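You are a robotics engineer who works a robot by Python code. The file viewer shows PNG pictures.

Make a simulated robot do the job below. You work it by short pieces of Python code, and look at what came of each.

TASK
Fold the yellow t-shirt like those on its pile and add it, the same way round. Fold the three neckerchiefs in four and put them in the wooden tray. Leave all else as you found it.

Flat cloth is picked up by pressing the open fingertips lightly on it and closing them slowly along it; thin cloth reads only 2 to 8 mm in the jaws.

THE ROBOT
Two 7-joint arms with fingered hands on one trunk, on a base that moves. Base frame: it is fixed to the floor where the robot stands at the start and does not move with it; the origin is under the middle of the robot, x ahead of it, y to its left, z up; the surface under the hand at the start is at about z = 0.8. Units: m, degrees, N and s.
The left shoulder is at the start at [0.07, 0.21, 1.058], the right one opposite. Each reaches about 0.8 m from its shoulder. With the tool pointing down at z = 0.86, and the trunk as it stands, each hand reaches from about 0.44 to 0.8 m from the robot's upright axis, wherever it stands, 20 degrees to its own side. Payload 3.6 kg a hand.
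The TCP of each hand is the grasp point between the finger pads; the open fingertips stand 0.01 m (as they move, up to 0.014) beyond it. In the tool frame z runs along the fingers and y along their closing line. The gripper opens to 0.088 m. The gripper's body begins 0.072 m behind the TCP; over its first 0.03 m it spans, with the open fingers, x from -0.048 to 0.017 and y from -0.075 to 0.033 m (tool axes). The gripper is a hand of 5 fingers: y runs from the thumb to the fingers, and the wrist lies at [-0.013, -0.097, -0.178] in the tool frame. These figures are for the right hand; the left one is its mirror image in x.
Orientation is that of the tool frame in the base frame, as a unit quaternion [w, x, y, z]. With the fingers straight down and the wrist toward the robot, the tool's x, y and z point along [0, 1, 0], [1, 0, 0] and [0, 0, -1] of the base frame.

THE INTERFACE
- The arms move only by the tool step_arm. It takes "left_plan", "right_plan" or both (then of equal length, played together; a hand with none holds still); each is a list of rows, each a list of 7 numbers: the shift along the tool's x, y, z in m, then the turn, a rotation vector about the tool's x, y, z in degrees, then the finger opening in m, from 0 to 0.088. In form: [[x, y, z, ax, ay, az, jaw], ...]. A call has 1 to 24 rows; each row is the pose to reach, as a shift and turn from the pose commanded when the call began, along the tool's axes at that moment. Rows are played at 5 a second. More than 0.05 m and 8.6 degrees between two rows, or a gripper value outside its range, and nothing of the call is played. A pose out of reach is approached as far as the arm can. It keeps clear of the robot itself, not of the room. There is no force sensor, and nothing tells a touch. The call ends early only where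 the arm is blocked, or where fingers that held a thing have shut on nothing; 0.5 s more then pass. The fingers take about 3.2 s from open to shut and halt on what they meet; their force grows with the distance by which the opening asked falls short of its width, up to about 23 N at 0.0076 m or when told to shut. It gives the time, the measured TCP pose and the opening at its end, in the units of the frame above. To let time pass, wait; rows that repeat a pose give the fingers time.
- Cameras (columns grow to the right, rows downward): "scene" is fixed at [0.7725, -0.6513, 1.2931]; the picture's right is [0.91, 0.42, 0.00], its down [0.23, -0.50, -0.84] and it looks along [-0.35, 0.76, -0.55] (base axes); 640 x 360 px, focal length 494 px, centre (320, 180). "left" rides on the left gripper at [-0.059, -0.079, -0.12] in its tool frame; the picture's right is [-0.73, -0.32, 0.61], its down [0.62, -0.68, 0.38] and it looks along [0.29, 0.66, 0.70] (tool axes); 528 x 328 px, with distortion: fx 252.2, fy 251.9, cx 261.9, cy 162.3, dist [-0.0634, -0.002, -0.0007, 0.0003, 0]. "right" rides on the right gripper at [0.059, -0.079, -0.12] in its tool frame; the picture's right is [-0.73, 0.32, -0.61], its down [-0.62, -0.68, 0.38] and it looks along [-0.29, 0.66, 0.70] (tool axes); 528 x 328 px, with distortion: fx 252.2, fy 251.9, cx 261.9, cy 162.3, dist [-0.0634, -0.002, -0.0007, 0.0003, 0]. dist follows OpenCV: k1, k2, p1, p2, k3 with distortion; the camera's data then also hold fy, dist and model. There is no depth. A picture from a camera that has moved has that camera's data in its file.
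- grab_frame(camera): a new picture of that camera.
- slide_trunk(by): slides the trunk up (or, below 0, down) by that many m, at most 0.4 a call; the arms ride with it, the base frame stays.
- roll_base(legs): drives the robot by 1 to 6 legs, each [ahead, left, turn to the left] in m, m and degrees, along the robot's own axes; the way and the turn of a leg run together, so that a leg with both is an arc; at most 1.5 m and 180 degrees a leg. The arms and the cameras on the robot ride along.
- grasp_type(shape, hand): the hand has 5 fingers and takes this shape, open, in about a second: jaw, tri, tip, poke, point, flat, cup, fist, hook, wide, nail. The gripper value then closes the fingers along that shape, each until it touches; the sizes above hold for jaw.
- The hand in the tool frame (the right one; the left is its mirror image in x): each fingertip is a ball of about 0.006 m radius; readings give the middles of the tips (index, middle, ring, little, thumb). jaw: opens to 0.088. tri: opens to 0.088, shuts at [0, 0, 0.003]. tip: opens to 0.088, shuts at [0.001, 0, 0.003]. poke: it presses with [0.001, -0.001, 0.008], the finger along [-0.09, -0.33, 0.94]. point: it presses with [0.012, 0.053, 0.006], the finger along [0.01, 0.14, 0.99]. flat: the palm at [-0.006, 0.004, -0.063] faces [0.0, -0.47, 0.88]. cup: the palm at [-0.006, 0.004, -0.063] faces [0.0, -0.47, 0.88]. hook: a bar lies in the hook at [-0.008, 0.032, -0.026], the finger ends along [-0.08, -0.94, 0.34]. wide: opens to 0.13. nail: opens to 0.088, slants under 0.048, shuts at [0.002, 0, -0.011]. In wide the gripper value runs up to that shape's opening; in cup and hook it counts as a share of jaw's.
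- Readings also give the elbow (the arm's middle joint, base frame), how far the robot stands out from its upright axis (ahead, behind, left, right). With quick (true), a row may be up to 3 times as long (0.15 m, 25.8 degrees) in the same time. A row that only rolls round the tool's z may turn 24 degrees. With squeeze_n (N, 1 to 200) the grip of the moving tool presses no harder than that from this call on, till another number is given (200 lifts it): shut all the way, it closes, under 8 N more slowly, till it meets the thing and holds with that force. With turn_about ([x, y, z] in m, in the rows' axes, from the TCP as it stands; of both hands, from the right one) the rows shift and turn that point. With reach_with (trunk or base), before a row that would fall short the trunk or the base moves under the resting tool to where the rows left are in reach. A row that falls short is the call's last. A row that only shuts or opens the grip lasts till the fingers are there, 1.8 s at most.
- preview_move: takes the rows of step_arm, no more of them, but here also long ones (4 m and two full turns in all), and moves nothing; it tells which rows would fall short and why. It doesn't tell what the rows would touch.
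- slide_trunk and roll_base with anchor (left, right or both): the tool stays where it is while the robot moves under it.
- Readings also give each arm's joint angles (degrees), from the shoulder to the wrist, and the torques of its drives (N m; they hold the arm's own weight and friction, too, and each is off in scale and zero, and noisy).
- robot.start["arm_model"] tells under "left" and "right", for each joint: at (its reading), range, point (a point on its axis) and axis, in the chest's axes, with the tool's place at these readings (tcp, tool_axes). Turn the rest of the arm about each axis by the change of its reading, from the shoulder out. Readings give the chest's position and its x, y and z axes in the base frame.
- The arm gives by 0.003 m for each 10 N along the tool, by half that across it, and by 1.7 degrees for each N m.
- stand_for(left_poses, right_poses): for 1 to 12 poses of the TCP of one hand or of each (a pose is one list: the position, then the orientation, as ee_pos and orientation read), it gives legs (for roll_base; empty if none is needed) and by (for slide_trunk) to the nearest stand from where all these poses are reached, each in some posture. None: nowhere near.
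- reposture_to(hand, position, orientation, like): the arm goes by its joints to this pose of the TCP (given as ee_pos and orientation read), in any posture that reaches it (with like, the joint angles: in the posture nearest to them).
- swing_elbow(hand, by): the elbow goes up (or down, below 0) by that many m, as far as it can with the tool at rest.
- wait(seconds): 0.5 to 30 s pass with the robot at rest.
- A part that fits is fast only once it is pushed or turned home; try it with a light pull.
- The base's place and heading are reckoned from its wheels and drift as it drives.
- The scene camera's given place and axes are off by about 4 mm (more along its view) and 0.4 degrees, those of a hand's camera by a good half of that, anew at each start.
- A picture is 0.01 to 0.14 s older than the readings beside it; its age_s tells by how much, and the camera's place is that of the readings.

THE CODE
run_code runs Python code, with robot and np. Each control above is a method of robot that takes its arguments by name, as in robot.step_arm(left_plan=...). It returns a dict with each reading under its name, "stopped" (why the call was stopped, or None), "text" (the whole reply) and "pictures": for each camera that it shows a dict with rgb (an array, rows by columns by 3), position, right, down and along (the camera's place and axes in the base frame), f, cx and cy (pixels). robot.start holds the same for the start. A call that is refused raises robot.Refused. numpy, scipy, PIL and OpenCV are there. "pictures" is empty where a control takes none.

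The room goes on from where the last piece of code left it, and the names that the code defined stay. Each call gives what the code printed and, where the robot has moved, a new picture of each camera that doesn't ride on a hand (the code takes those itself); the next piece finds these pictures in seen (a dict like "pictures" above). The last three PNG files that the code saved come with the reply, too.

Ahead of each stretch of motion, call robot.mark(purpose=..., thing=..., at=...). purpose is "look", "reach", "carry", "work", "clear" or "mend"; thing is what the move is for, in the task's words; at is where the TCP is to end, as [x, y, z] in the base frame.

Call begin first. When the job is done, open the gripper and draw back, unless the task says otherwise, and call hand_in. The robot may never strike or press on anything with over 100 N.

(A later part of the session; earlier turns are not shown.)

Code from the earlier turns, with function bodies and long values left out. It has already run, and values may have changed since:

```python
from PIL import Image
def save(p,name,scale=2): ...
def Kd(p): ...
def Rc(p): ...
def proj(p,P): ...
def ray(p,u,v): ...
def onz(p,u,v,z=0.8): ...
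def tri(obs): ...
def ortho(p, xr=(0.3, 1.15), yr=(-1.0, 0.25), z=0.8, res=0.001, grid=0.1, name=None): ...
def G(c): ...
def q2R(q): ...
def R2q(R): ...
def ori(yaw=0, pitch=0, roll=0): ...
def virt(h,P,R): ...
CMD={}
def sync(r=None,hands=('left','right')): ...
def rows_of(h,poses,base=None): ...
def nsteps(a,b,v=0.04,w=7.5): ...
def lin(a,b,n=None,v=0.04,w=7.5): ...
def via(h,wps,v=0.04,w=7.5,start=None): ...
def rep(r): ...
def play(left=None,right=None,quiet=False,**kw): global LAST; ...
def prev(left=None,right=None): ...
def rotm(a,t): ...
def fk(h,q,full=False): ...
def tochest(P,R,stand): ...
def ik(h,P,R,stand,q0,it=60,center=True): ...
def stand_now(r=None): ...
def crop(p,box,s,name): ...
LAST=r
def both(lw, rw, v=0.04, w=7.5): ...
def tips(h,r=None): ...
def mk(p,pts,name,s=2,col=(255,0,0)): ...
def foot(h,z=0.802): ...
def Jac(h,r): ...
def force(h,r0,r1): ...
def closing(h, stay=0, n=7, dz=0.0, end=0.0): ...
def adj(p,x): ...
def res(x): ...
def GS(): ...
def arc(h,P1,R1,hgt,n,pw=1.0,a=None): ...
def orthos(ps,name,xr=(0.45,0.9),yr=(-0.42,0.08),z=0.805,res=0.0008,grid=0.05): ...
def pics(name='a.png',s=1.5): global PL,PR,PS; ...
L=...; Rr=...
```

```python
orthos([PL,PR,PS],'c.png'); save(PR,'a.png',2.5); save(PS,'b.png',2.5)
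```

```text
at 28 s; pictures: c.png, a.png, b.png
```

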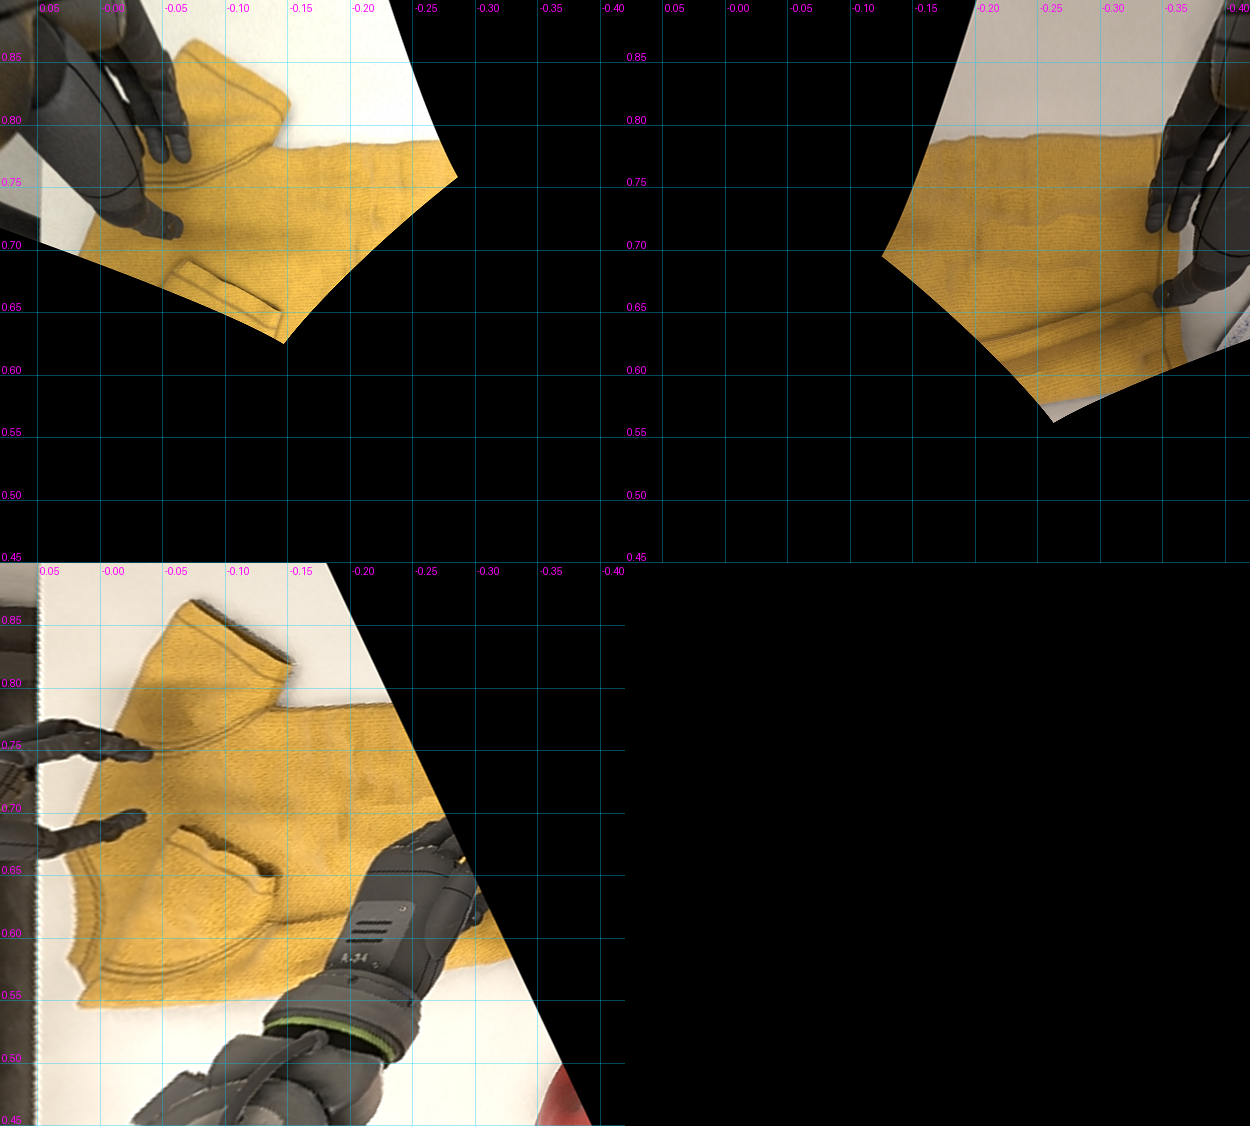

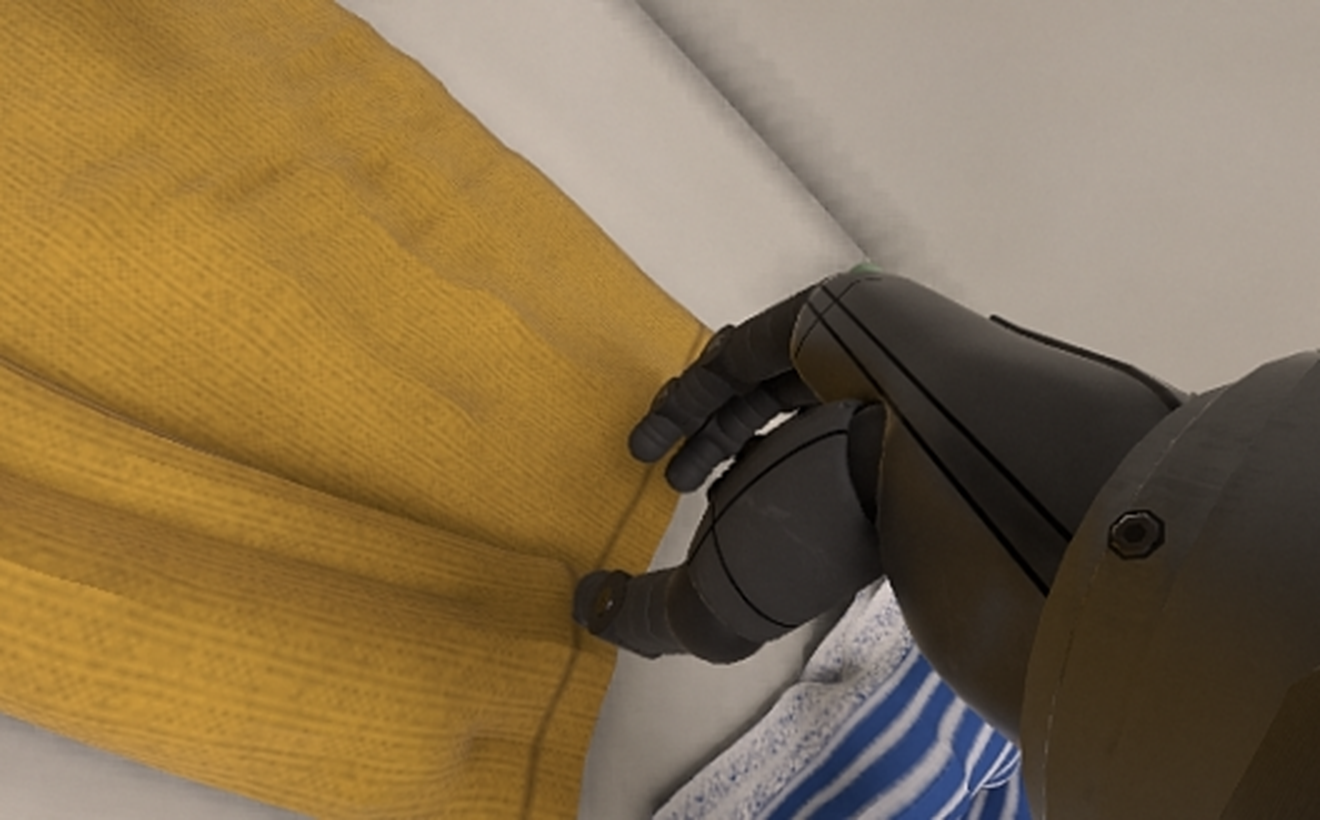

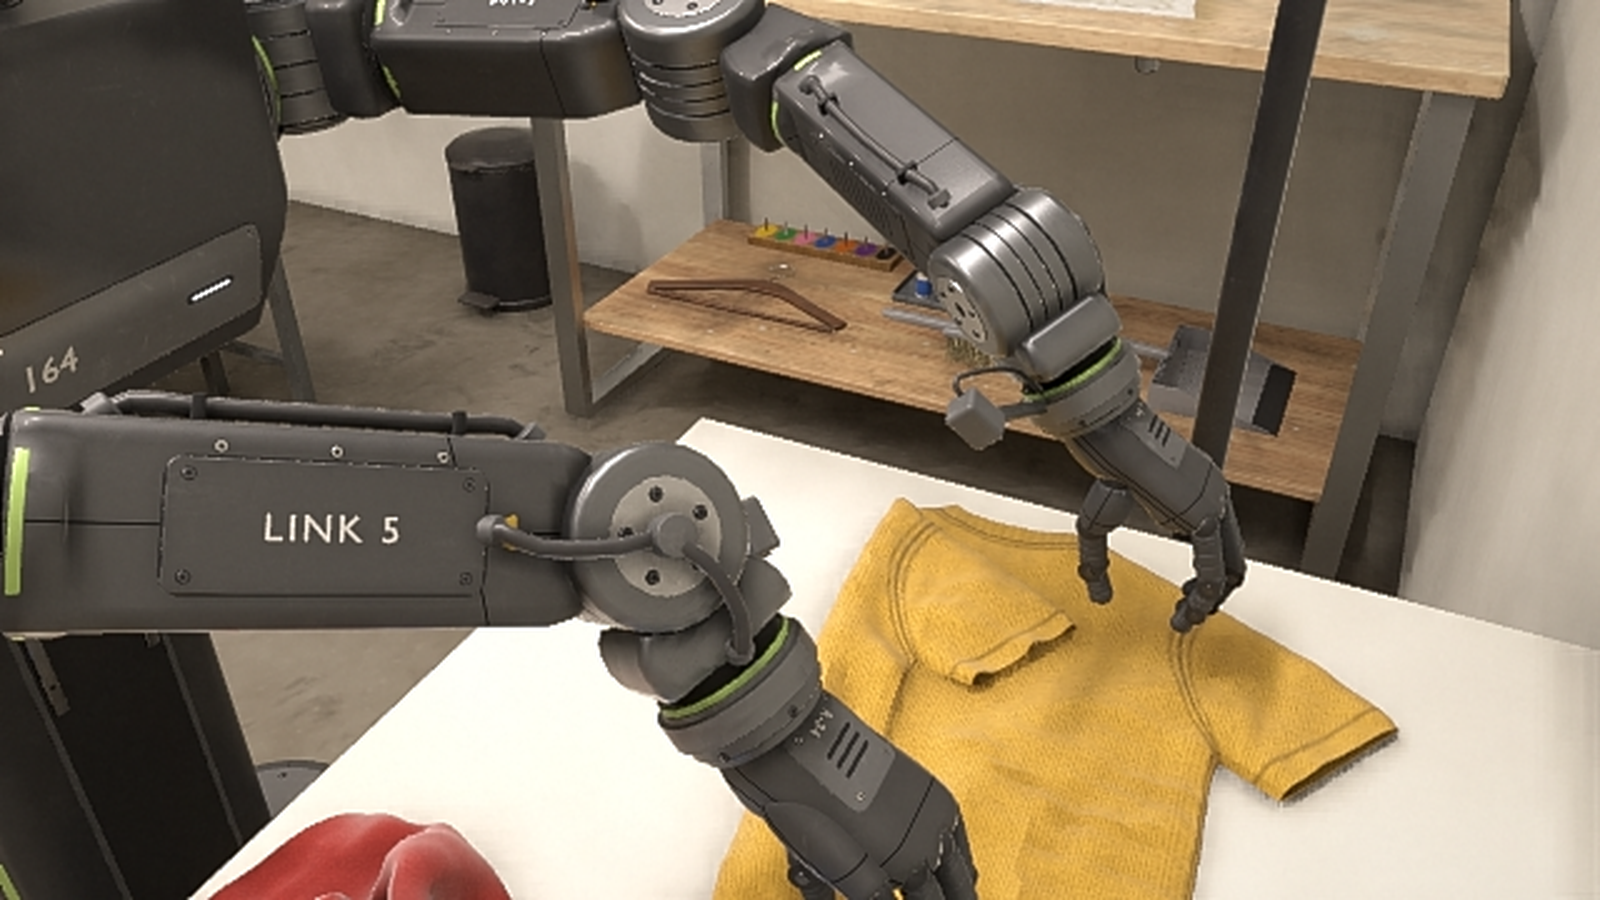

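```python
robot.mark(purpose='mend',thing='yellow t-shirt, near fold at the hem',at=[0.625,-0.345,0.86])
r=play(right=via('right',[((0.65,-0.338,0.862),None,None),((0.615,-0.35,0.865),None,None)]))
pics(); save(PR,'a.png',2.5); crop(PS,(230,220,470,360),5,'b.png'); orthos([PR,PS],'c.png')
```

```text
left [ 0.7276 -0.0762  0.8455] err [-0.4 -0.2  0.5] ang 0.4 jaw 0.0325 elbow [0.372, 0.071, 1.081] q [96.5, 16.5, -112.9, 52.9, 82.0, -47.6, 45.6]
right [ 0.6156 -0.3505  0.8655] err [ 0.6 -0.5  0.5] ang 0.2 jaw 0.0347 elbow [0.326, -0.57, 1.127] q [108.0, 35.9, -117.7, 95.0, 66.9, -54.5, 70.5]
t 29.1 stopped None base [0.0008, -0.2006, -0.4] chest [0.0048, -0.2014, 1.058]
at 29 s; pictures: scene, a.png, b.png, c.png
```

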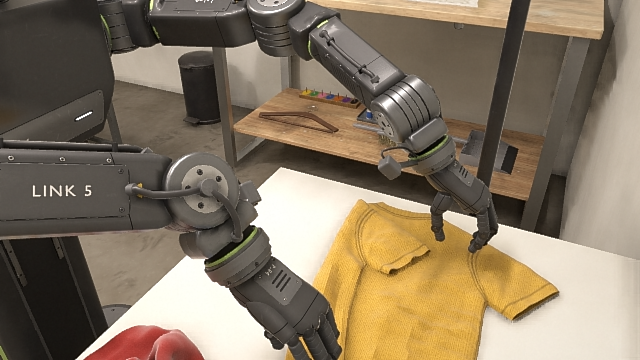

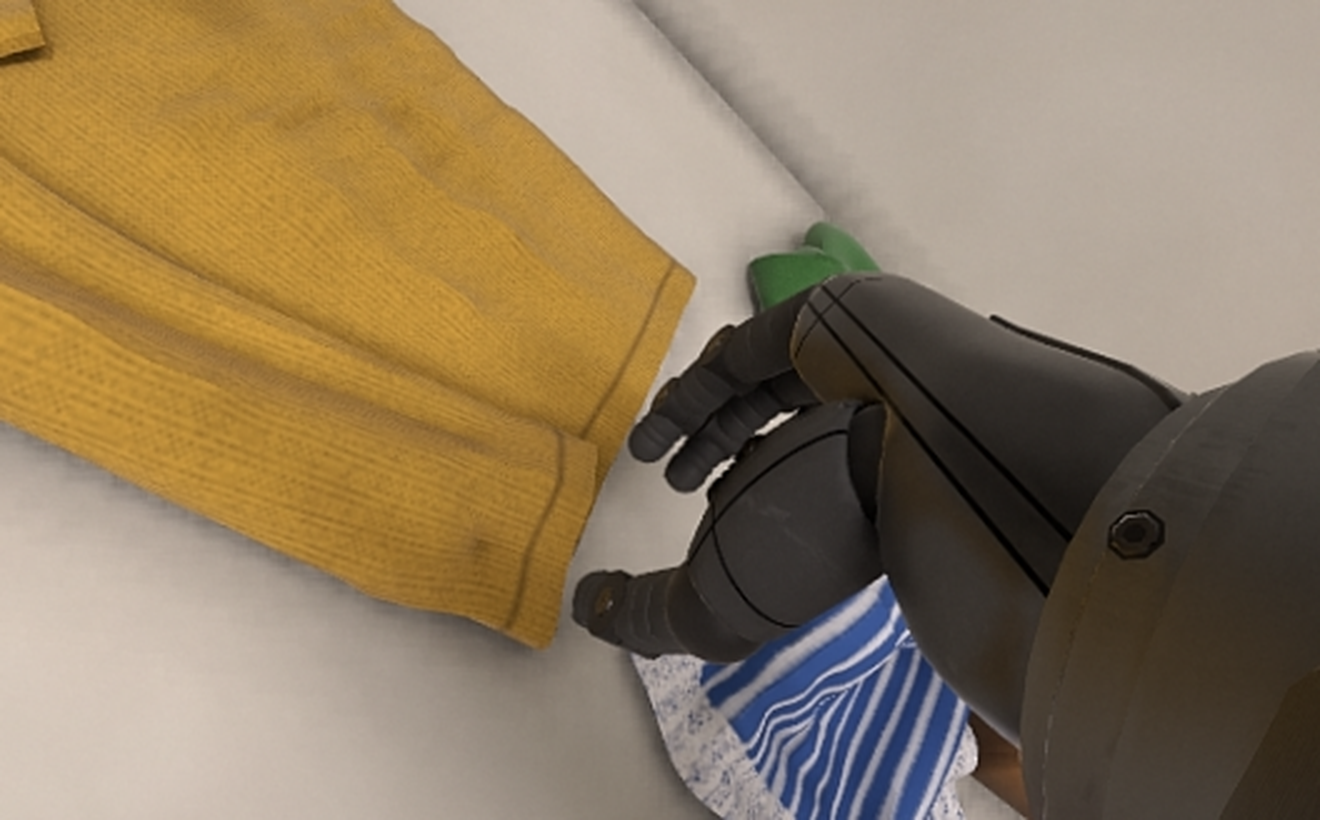

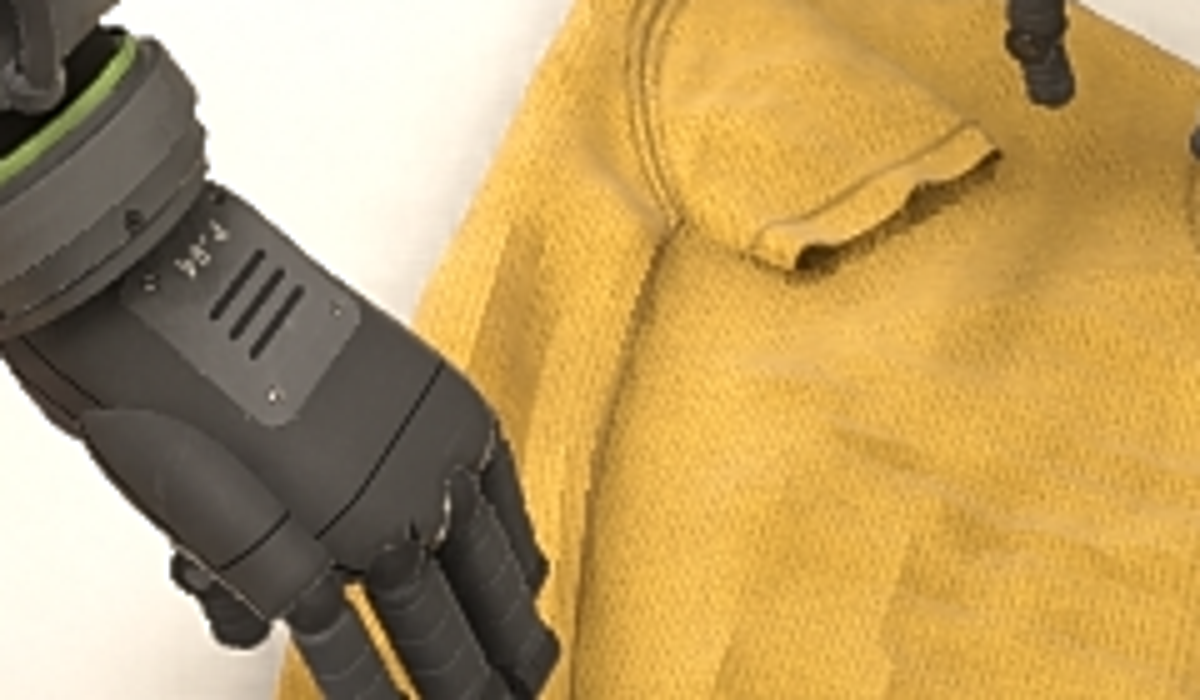

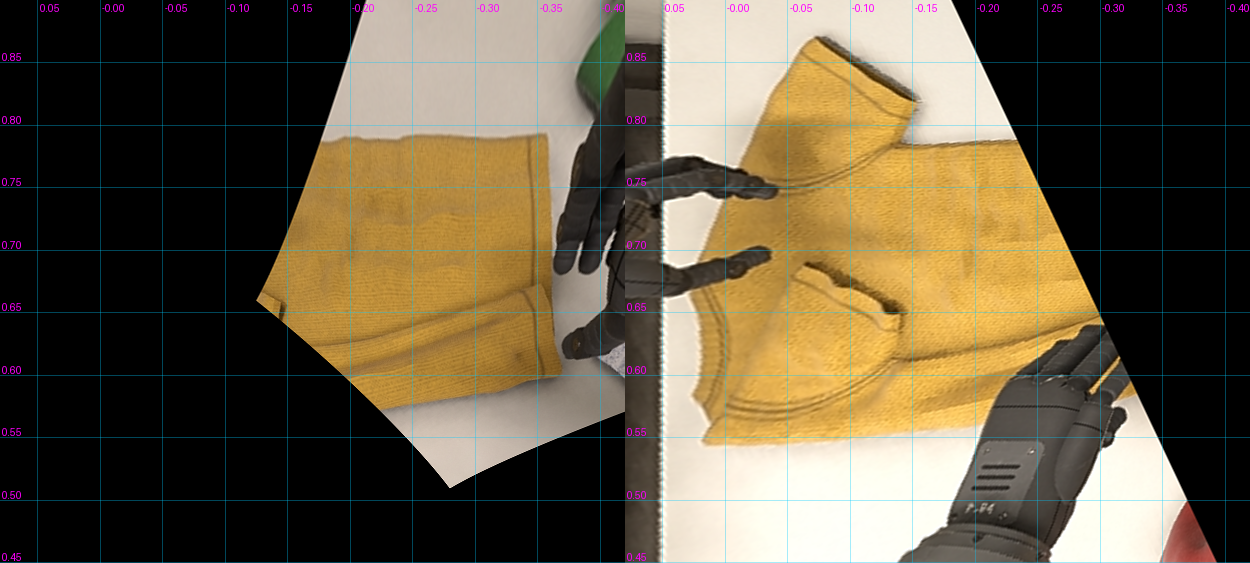

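```python
HIST=[]
def pics(name='a.png',s=1.5):
    global PL,PR,PS
    PL,PR,PS=G('left'),G('right'),GS(); HIST.append((PL,PR,PS))
    a=np.hstack([np.array(mk(PL,[],None,s)),np.array(mk(PR,[],None,s))]); Image.fromarray(a).save(name)
HIST.append((PL,PR,PS))
robot.mark(purpose='mend',thing='yellow t-shirt, near fold at the hem',at=[0.55,-0.325,0.815])
r=play(right=via('right',[((0.612,-0.335,0.845),None,0.048,0.015),((0.610,-0.322,0.825),None,0.06,0.012),((0.610,-0.322,0.8145),None,None,0.005),((0.575,-0.322,0.8145),None,None,0.008)]))
pics(); crop(PS,(230,220,470,360),5,'b.png'); orthos([PR,PS],'c.png')
```

```text
left [ 0.7274 -0.0759  0.8456] err [-0.6  0.1  0.6] ang 0.4 jaw 0.0325 elbow [0.372, 0.071, 1.081] q [96.5, 16.6, -113.0, 53.0, 81.9, -47.5, 45.7]
right [ 0.5752 -0.3229  0.8143] err [ 0.2 -0.9 -0.2] ang 0.3 jaw 0.0584 elbow [0.333, -0.565, 1.106] q [103.3, 34.8, -119.1, 103.5, 55.5, -56.7, 84.5]
t 32.0 stopped None base [0.0009, -0.2006, -0.4] chest [0.0047, -0.2013, 1.0581]
at 32 s; pictures: scene, a.png, b.png, c.png
```

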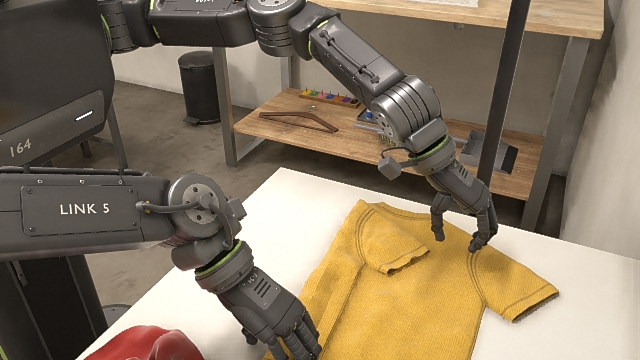

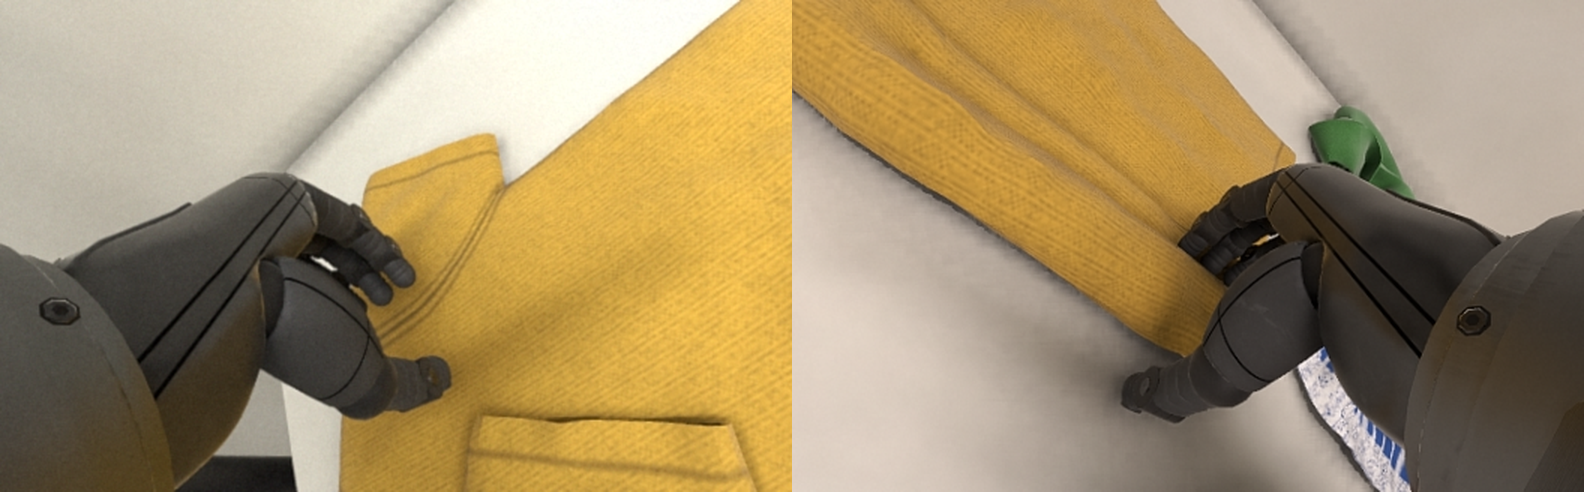

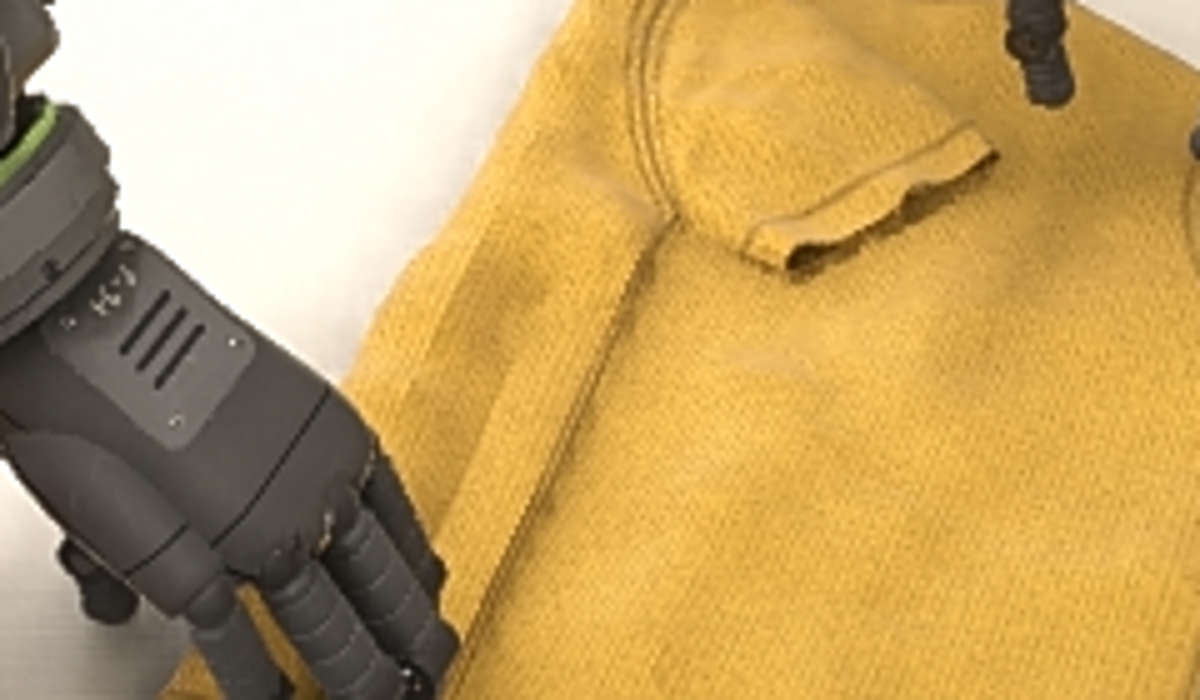

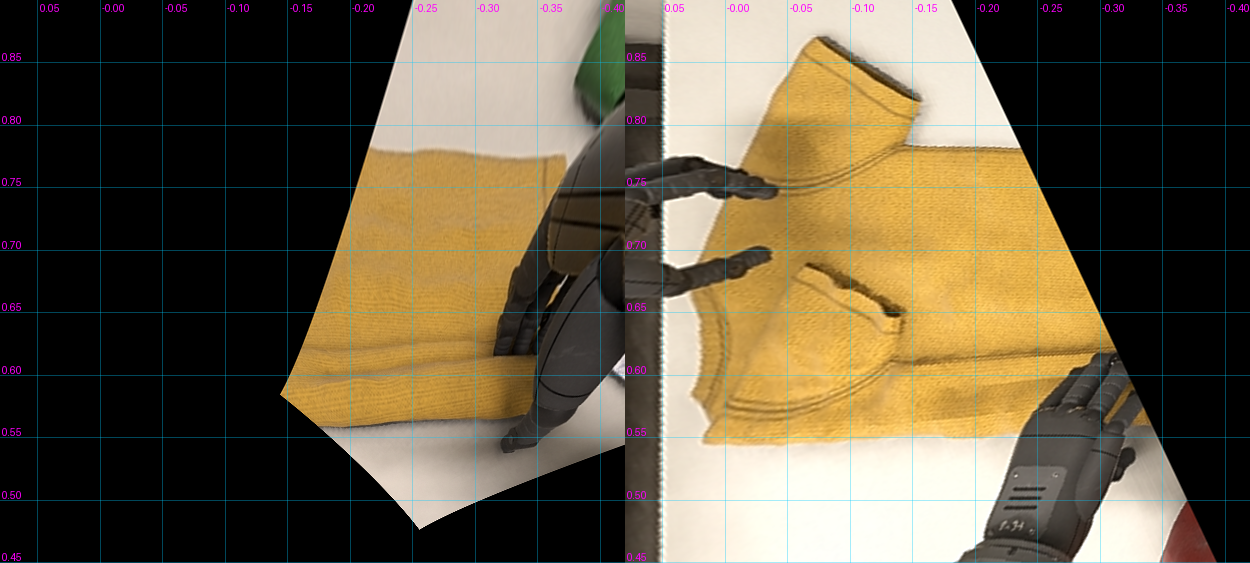

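```python
r=play(right=via('right',[((0.564,-0.322,0.8145),None,None,0.006),((0.567,-0.324,0.835),None,None,0.012),((0.60,-0.332,0.858),None,0.048,0.02),((0.635,-0.335,0.86),None,0.036,0.02)]))
pics(); crop(PS,(230,220,470,360),5,'b.png'); orthos([PR,PS],'c.png')
for bx in (0.10,0.12,0.14):
    print(bx,ik('left',(0.85,-0.085,0.81),ori(),(bx,-0.2,0,1.058),LAST['left_joint angles']))
print(robot.stand_for(left_poses=[[0.85,-0.085,0.81]+R2q(ori()),[0.60,-0.085,0.82]+R2q(ori(0,25))],right_poses=[[0.76,-0.335,0.81]+R2q(ori())])['text'])
```

```text
left [ 0.7273 -0.0761  0.8456] err [-0.7 -0.1  0.6] ang 0.3 jaw 0.0325 elbow [0.372, 0.072, 1.081] q [96.5, 16.6, -113.0, 53.2, 81.8, -47.5, 45.8]
right [ 0.6353 -0.3356  0.86  ] err [ 0.3 -0.6  0. ] ang 0.4 jaw 0.0336 elbow [0.339, -0.55, 1.119] q [105.4, 31.7, -116.0, 88.5, 68.3, -54.0, 68.2]
t 34.4 stopped None base [0.0009, -0.2006, -0.4] chest [0.0049, -0.2013, 1.0581]
0.1 (array([ 81.7515064 ,   4.4013394 , -84.31237407,  25.72044192,
        65.56132954, -51.0198296 ,  27.71161399]), np.float64(1.3019667347238881e-06), np.float64(0.0001431010596489205), np.float64(23.720441917264594))
0.12 (array([ 82.11577247,  13.0597033 , -88.26476376,  43.9791886 ,
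        62.13523955, -53.95828494,  39.43243866]), np.float64(1.186351006868253e-07), np.float64(1.6088203936577267e-05), np.float64(27.041715062012365))
0.14 (array([ 82.91939807,  18.28263316, -90.91796419,  55.33393694,
        60.09380975, -55.7590194 ,  46.78891762]), np.float64(1.550972634841879e-08), np.float64(3.712498131738081e-06), np.float64(25.240980598578844))
legs: [[0.225, -0.075, 0.0]]
by: 0.1
at 34 s; pictures: scene, a.png, b.png, c.png
```

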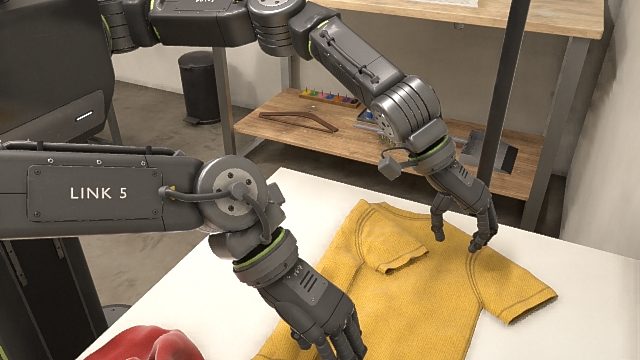

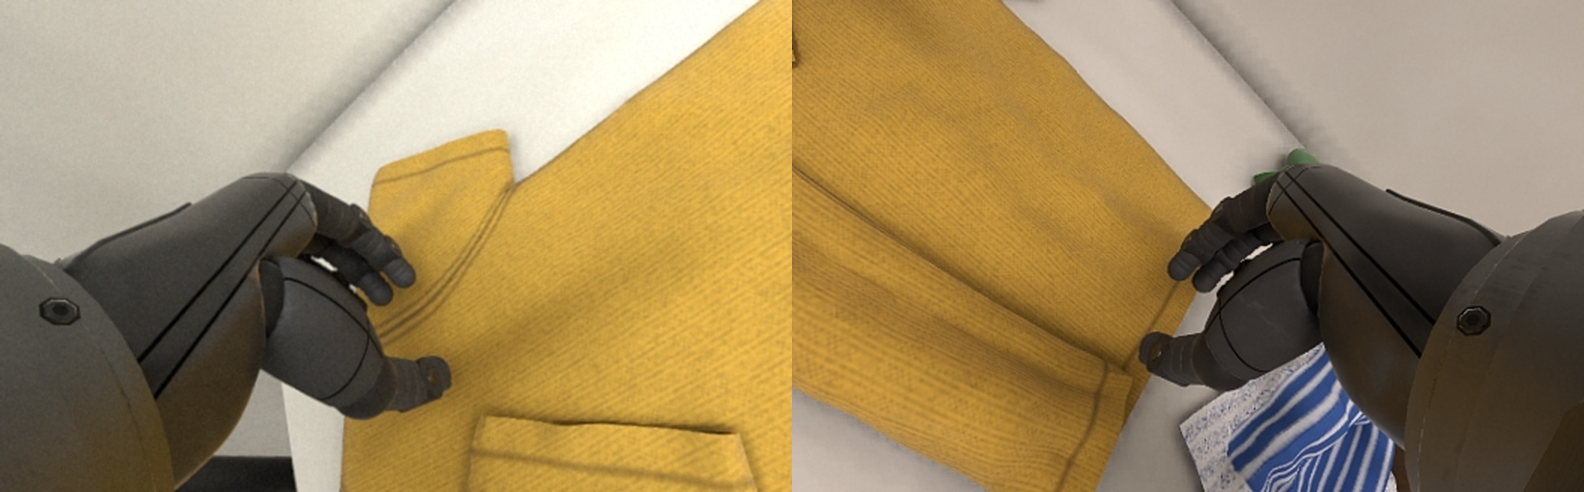

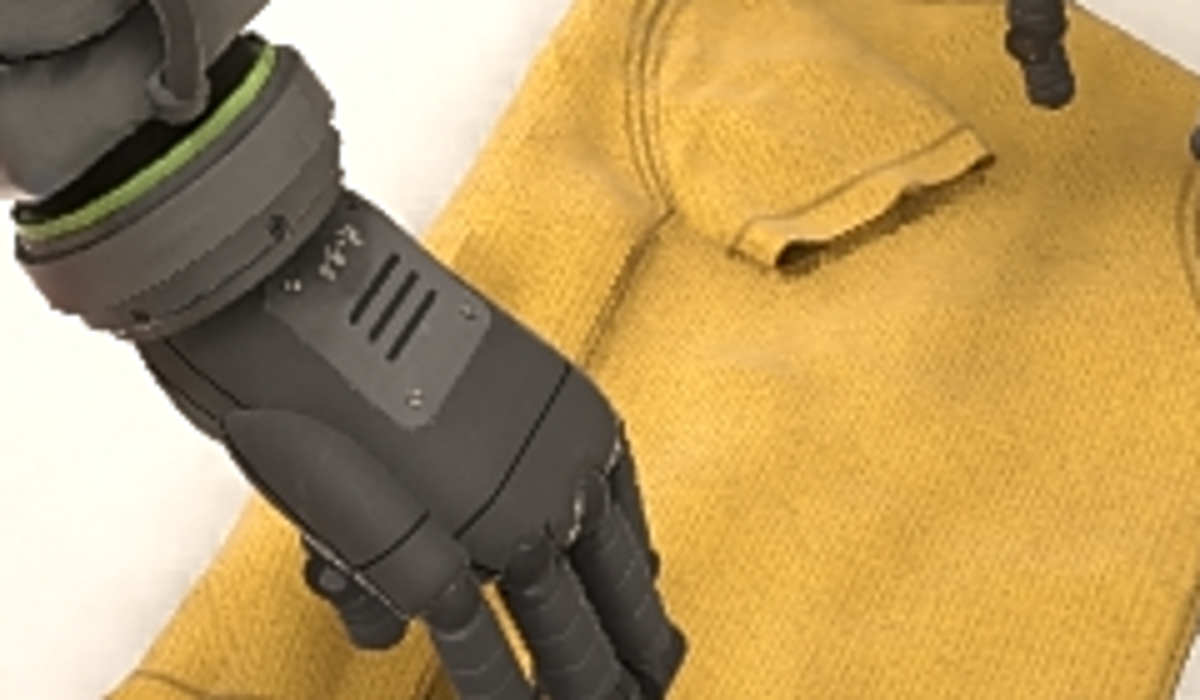

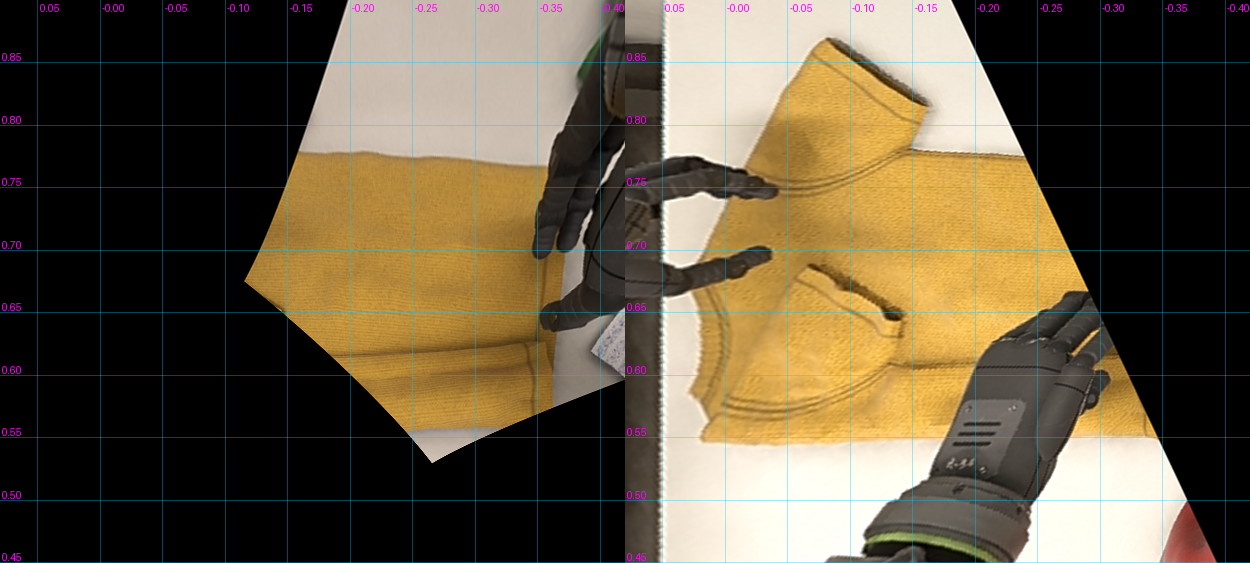

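```python
robot.mark(purpose='reach',thing='yellow t-shirt, far sleeve and hem',at=[0.85,-0.076,0.845])
r=robot.roll_base(legs=[[0.12,0,0]]); LAST=r; sync(); rep(r); print(r['text'][:200])
pics(); orthos([PL,PR,PS],'c.png',xr=(0.5,0.95))
```

```text
left [ 0.8471 -0.077   0.846 ] err [0. 0. 0.] ang 0.0 jaw 0.0325 elbow [0.492, 0.071, 1.081] q [96.6, 16.7, -113.0, 53.2, 81.8, -47.6, 45.8]
right [ 0.7547 -0.3363  0.8605] err [0. 0. 0.] ang 0.0 jaw 0.0367 elbow [0.459, -0.551, 1.119] q [105.4, 31.7, -116.0, 88.6, 68.2, -54.0, 68.4]
t 36.4 stopped None base [0.119, -0.2001, -0.2] chest [0.1244, -0.2014, 1.0581]
time_s: 36.4
left_ee_pos: [0.8471, -0.077, 0.846]
left_orientation: [0.003, 0.709, 0.705, -0.001]
left_grip_width: 0.0325
left_shape: jaw
left_fingertips: [[-0.0055, 0.0231, 0.0023], [0.0089, 0.0231,
at 36 s; pictures: scene, a.png, c.png
```

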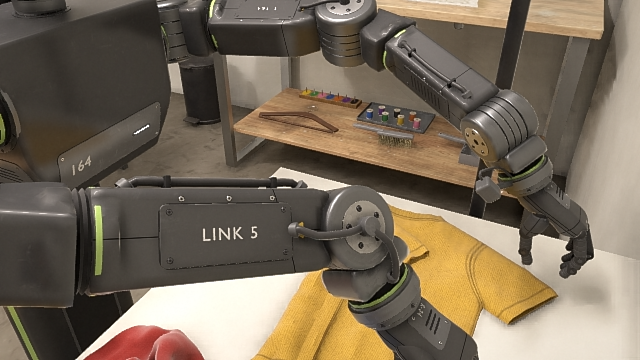

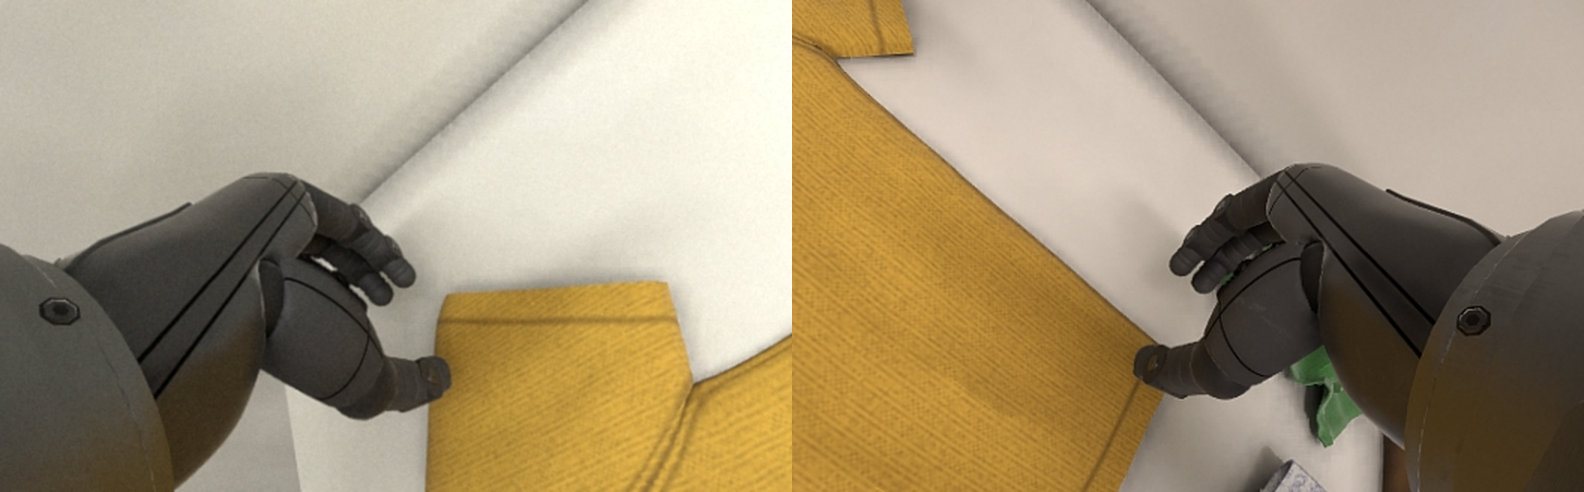

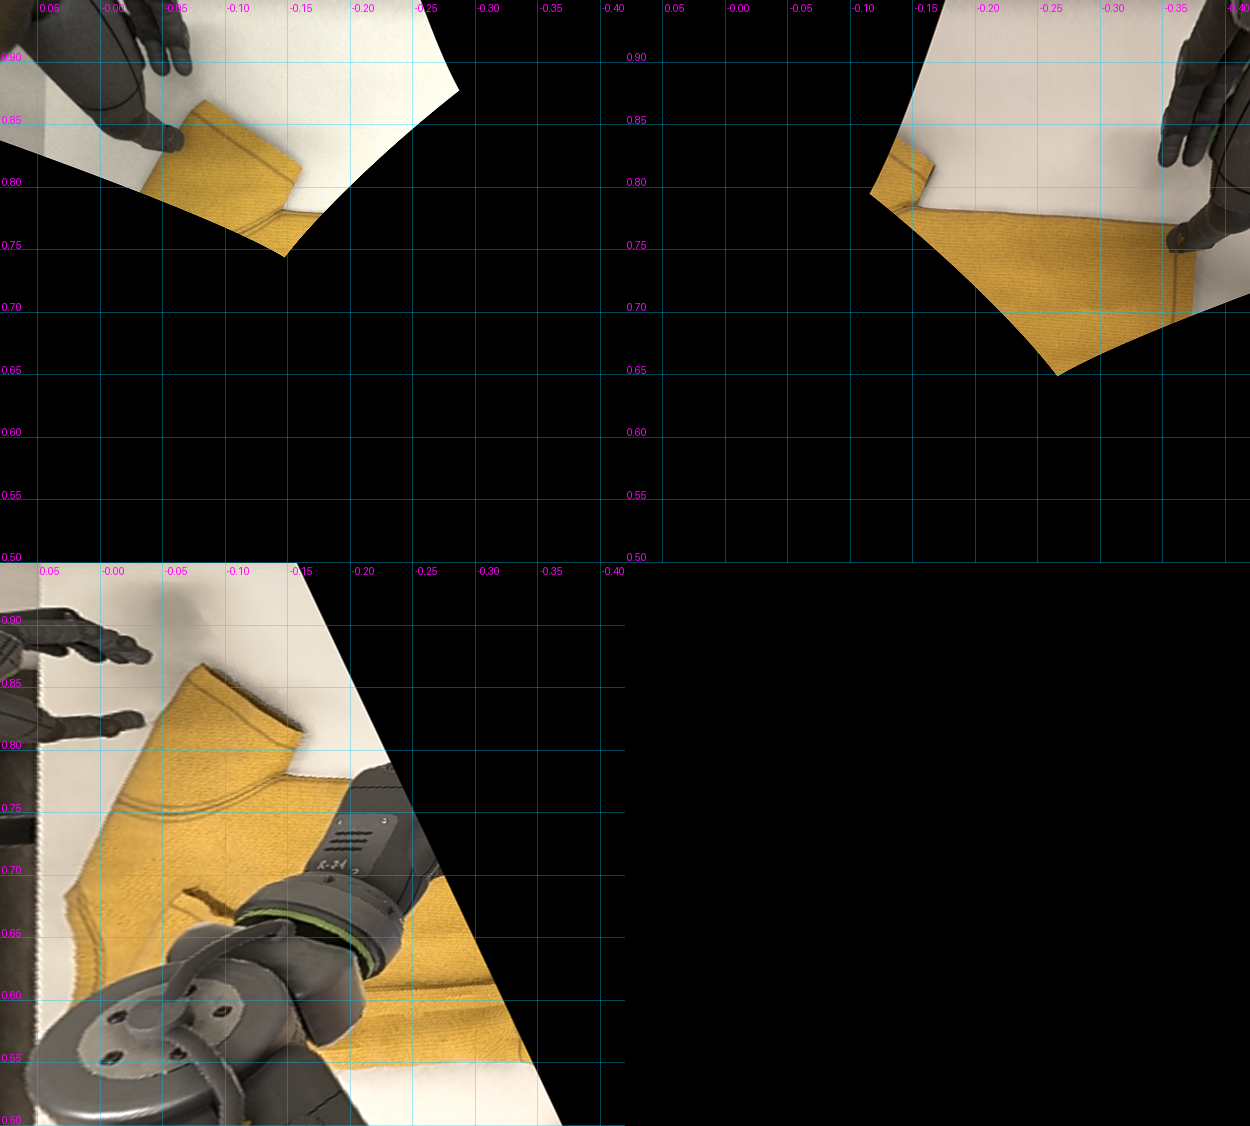

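```python
def closing(h,shift=0.0,n=None,dz=0.0,end=0.0):
    # shift: total move of the hand along tool y while closing
    P,R,j=CMD[h]; out=[]; n=n or int(np.ceil(j/0.005))
    for t in np.arange(1,n+1)/n:
        out.append((P+R.apply([0,shift*t,0])+np.array([0,0,dz*t]),R,j+(end-j)*t))
    return out+[out[-1]]
robot.mark(purpose='reach',thing='yellow t-shirt, far sleeve and hem',at=[0.841,-0.093,0.81])
L,Rr=both([((0.841,-0.093,0.822),ori(),0.027,0.02),((0.841,-0.093,0.809),ori(),0.027,0.005)],[((0.749,-0.343,0.822),ori(),0.027),((0.749,-0.343,0.809),ori(),0.027)])
r=play(L,Rr)
pics('a.png')
robot.mark(purpose='work',thing='yellow t-shirt, fold far side in',at=[0.61,-0.093,0.82])
r=play(closing('left',-0.016),closing('right',-0.016))
for h in ('left','right'): print(r[h+'_fingertips'],tips(h)[[0,4]].round(3))
pics('b.png'); save(PS,'c.png')
```

```text
left [ 0.8414 -0.0928  0.8118] err [0.4 0.2 2.8] ang 0.2 jaw 0.0262 elbow [0.495, 0.059, 1.064] q [93.3, 14.4, -114.0, 52.6, 77.9, -45.9, 50.8]
right [ 0.749  -0.3432  0.8113] err [ 0.  -0.2  2.3] ang 0.2 jaw 0.0269 elbow [0.461, -0.554, 1.092] q [99.9, 32.4, -117.1, 88.9, 61.3, -51.1, 72.5]
t 37.9 stopped None base [0.1191, -0.2001, -0.2] chest [0.1234, -0.2014, 1.0583]
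left [ 0.8254 -0.0929  0.812 ] err [0.4 0.1 3. ] ang 0.2 jaw 0.0 elbow [0.492, 0.075, 1.072] q [95.0, 17.3, -115.1, 60.3, 74.5, -46.7, 56.6]
right [ 0.7329 -0.3432  0.8106] err [-0.1 -0.2  1.6] ang 0.1 jaw 0.007 elbow [0.4569, -0.562, 1.097] q [101.3, 34.0, -118.7, 93.8, 58.9, -51.7, 76.4]
t 39.9 stopped None base [0.1191, -0.2001, -0.2] chest [0.1234, -0.2013, 1.0583]
[[-0.0056, 0.0032, 0.0048], [0.01, 0.0008, 0.0035], [0.023, -0.0014, 0.0008], [0.0361, 0.0004, -0.0112], [-0.0001, -0.0037, 0.0041]] [[ 0.829 -0.098  0.807]
 [ 0.822 -0.093  0.808]]
[[0.0002, 0.0107, 0.0028], [-0.0094, 0.01, 0.0037], [-0.0225, 0.0052, -0.0004], [-0.0354, 0.0072, -0.0097], [-0.0005, 0.0001, -0.0014]] [[ 0.744 -0.343  0.808]
 [ 0.733 -0.344  0.812]]
at 40 s; pictures: scene, a.png, b.png, c.png
```

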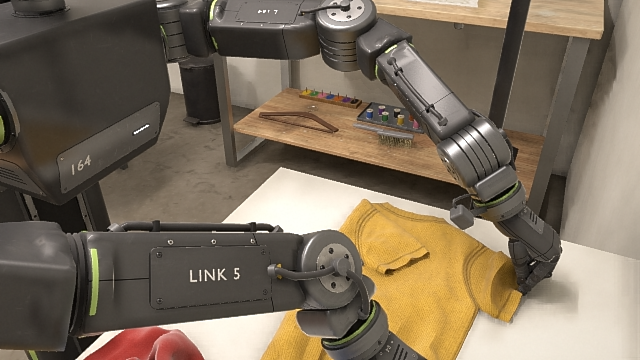

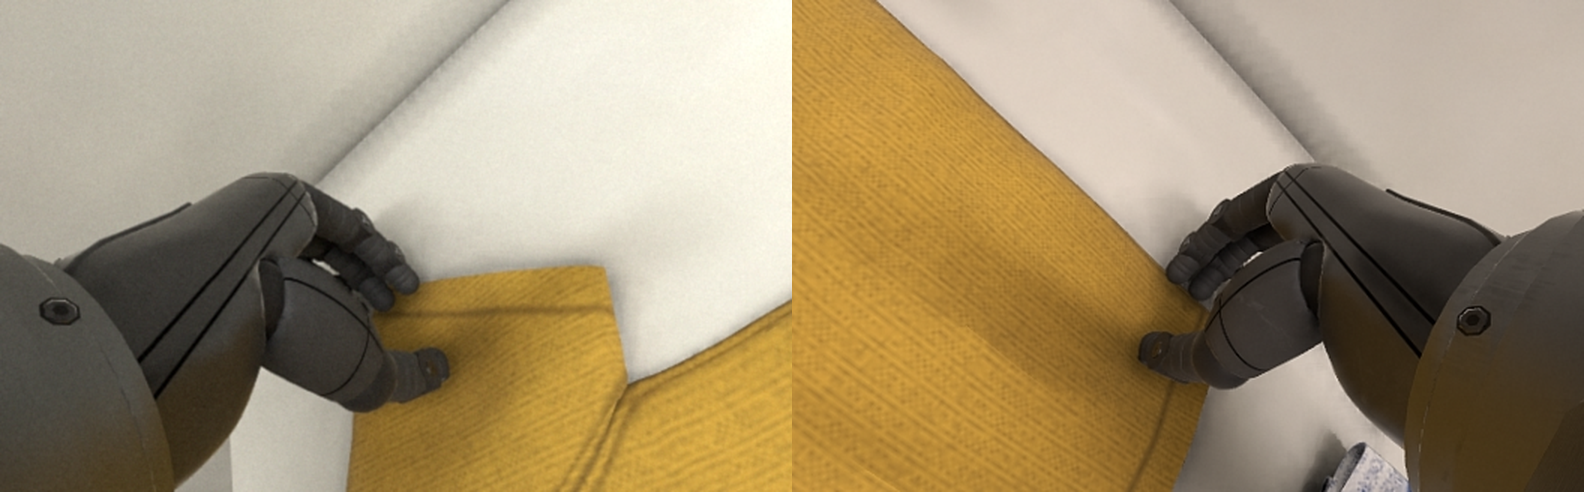

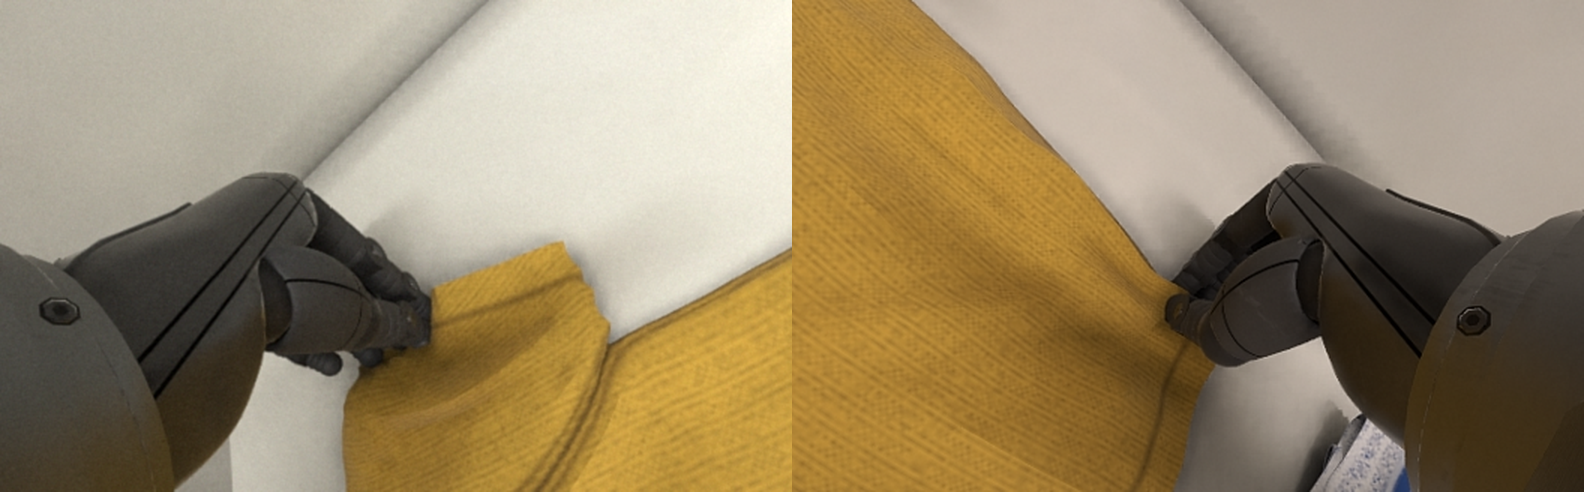

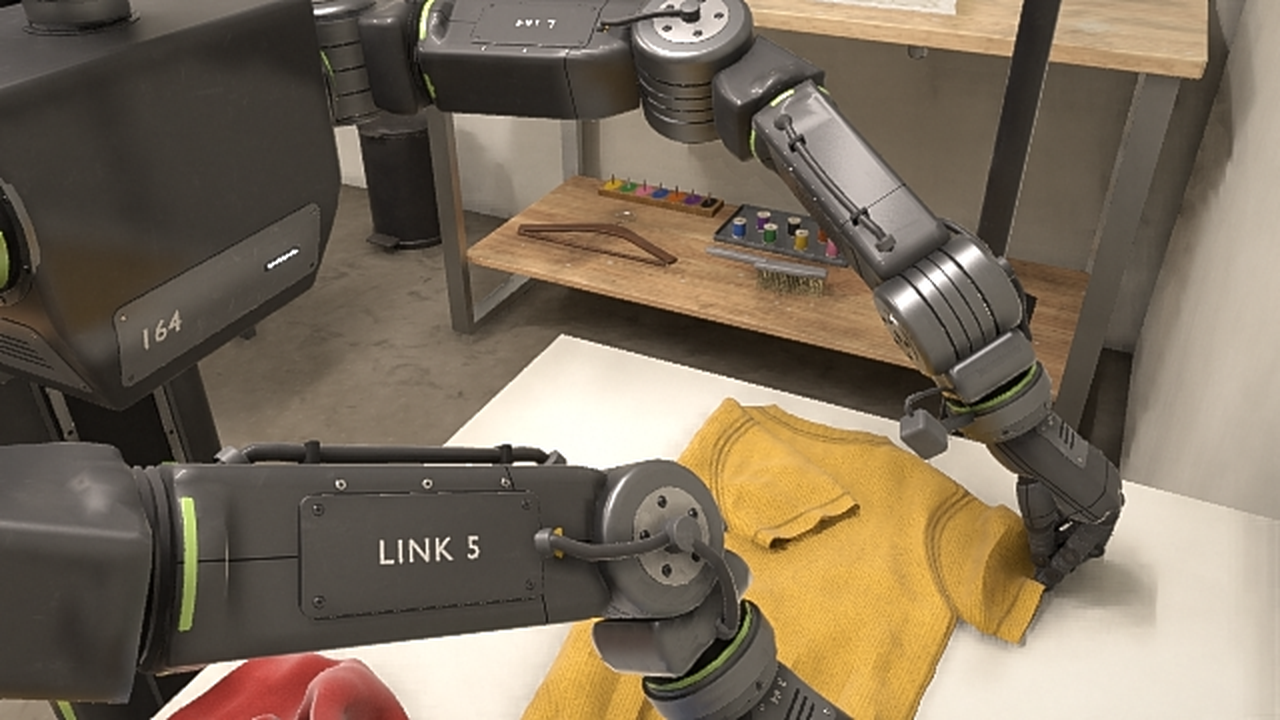

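```python
crop(PS,(430,210,580,340),7,'a.png'); crop(PL,(200,130,440,328),5,'b.png'); orthos([PL,PS],'c.png',xr=(0.65,0.92),yr=(-0.22,0.06),res=0.0005,grid=0.02)
```

```text
at 40 s; pictures: a.png, b.png, c.png
```

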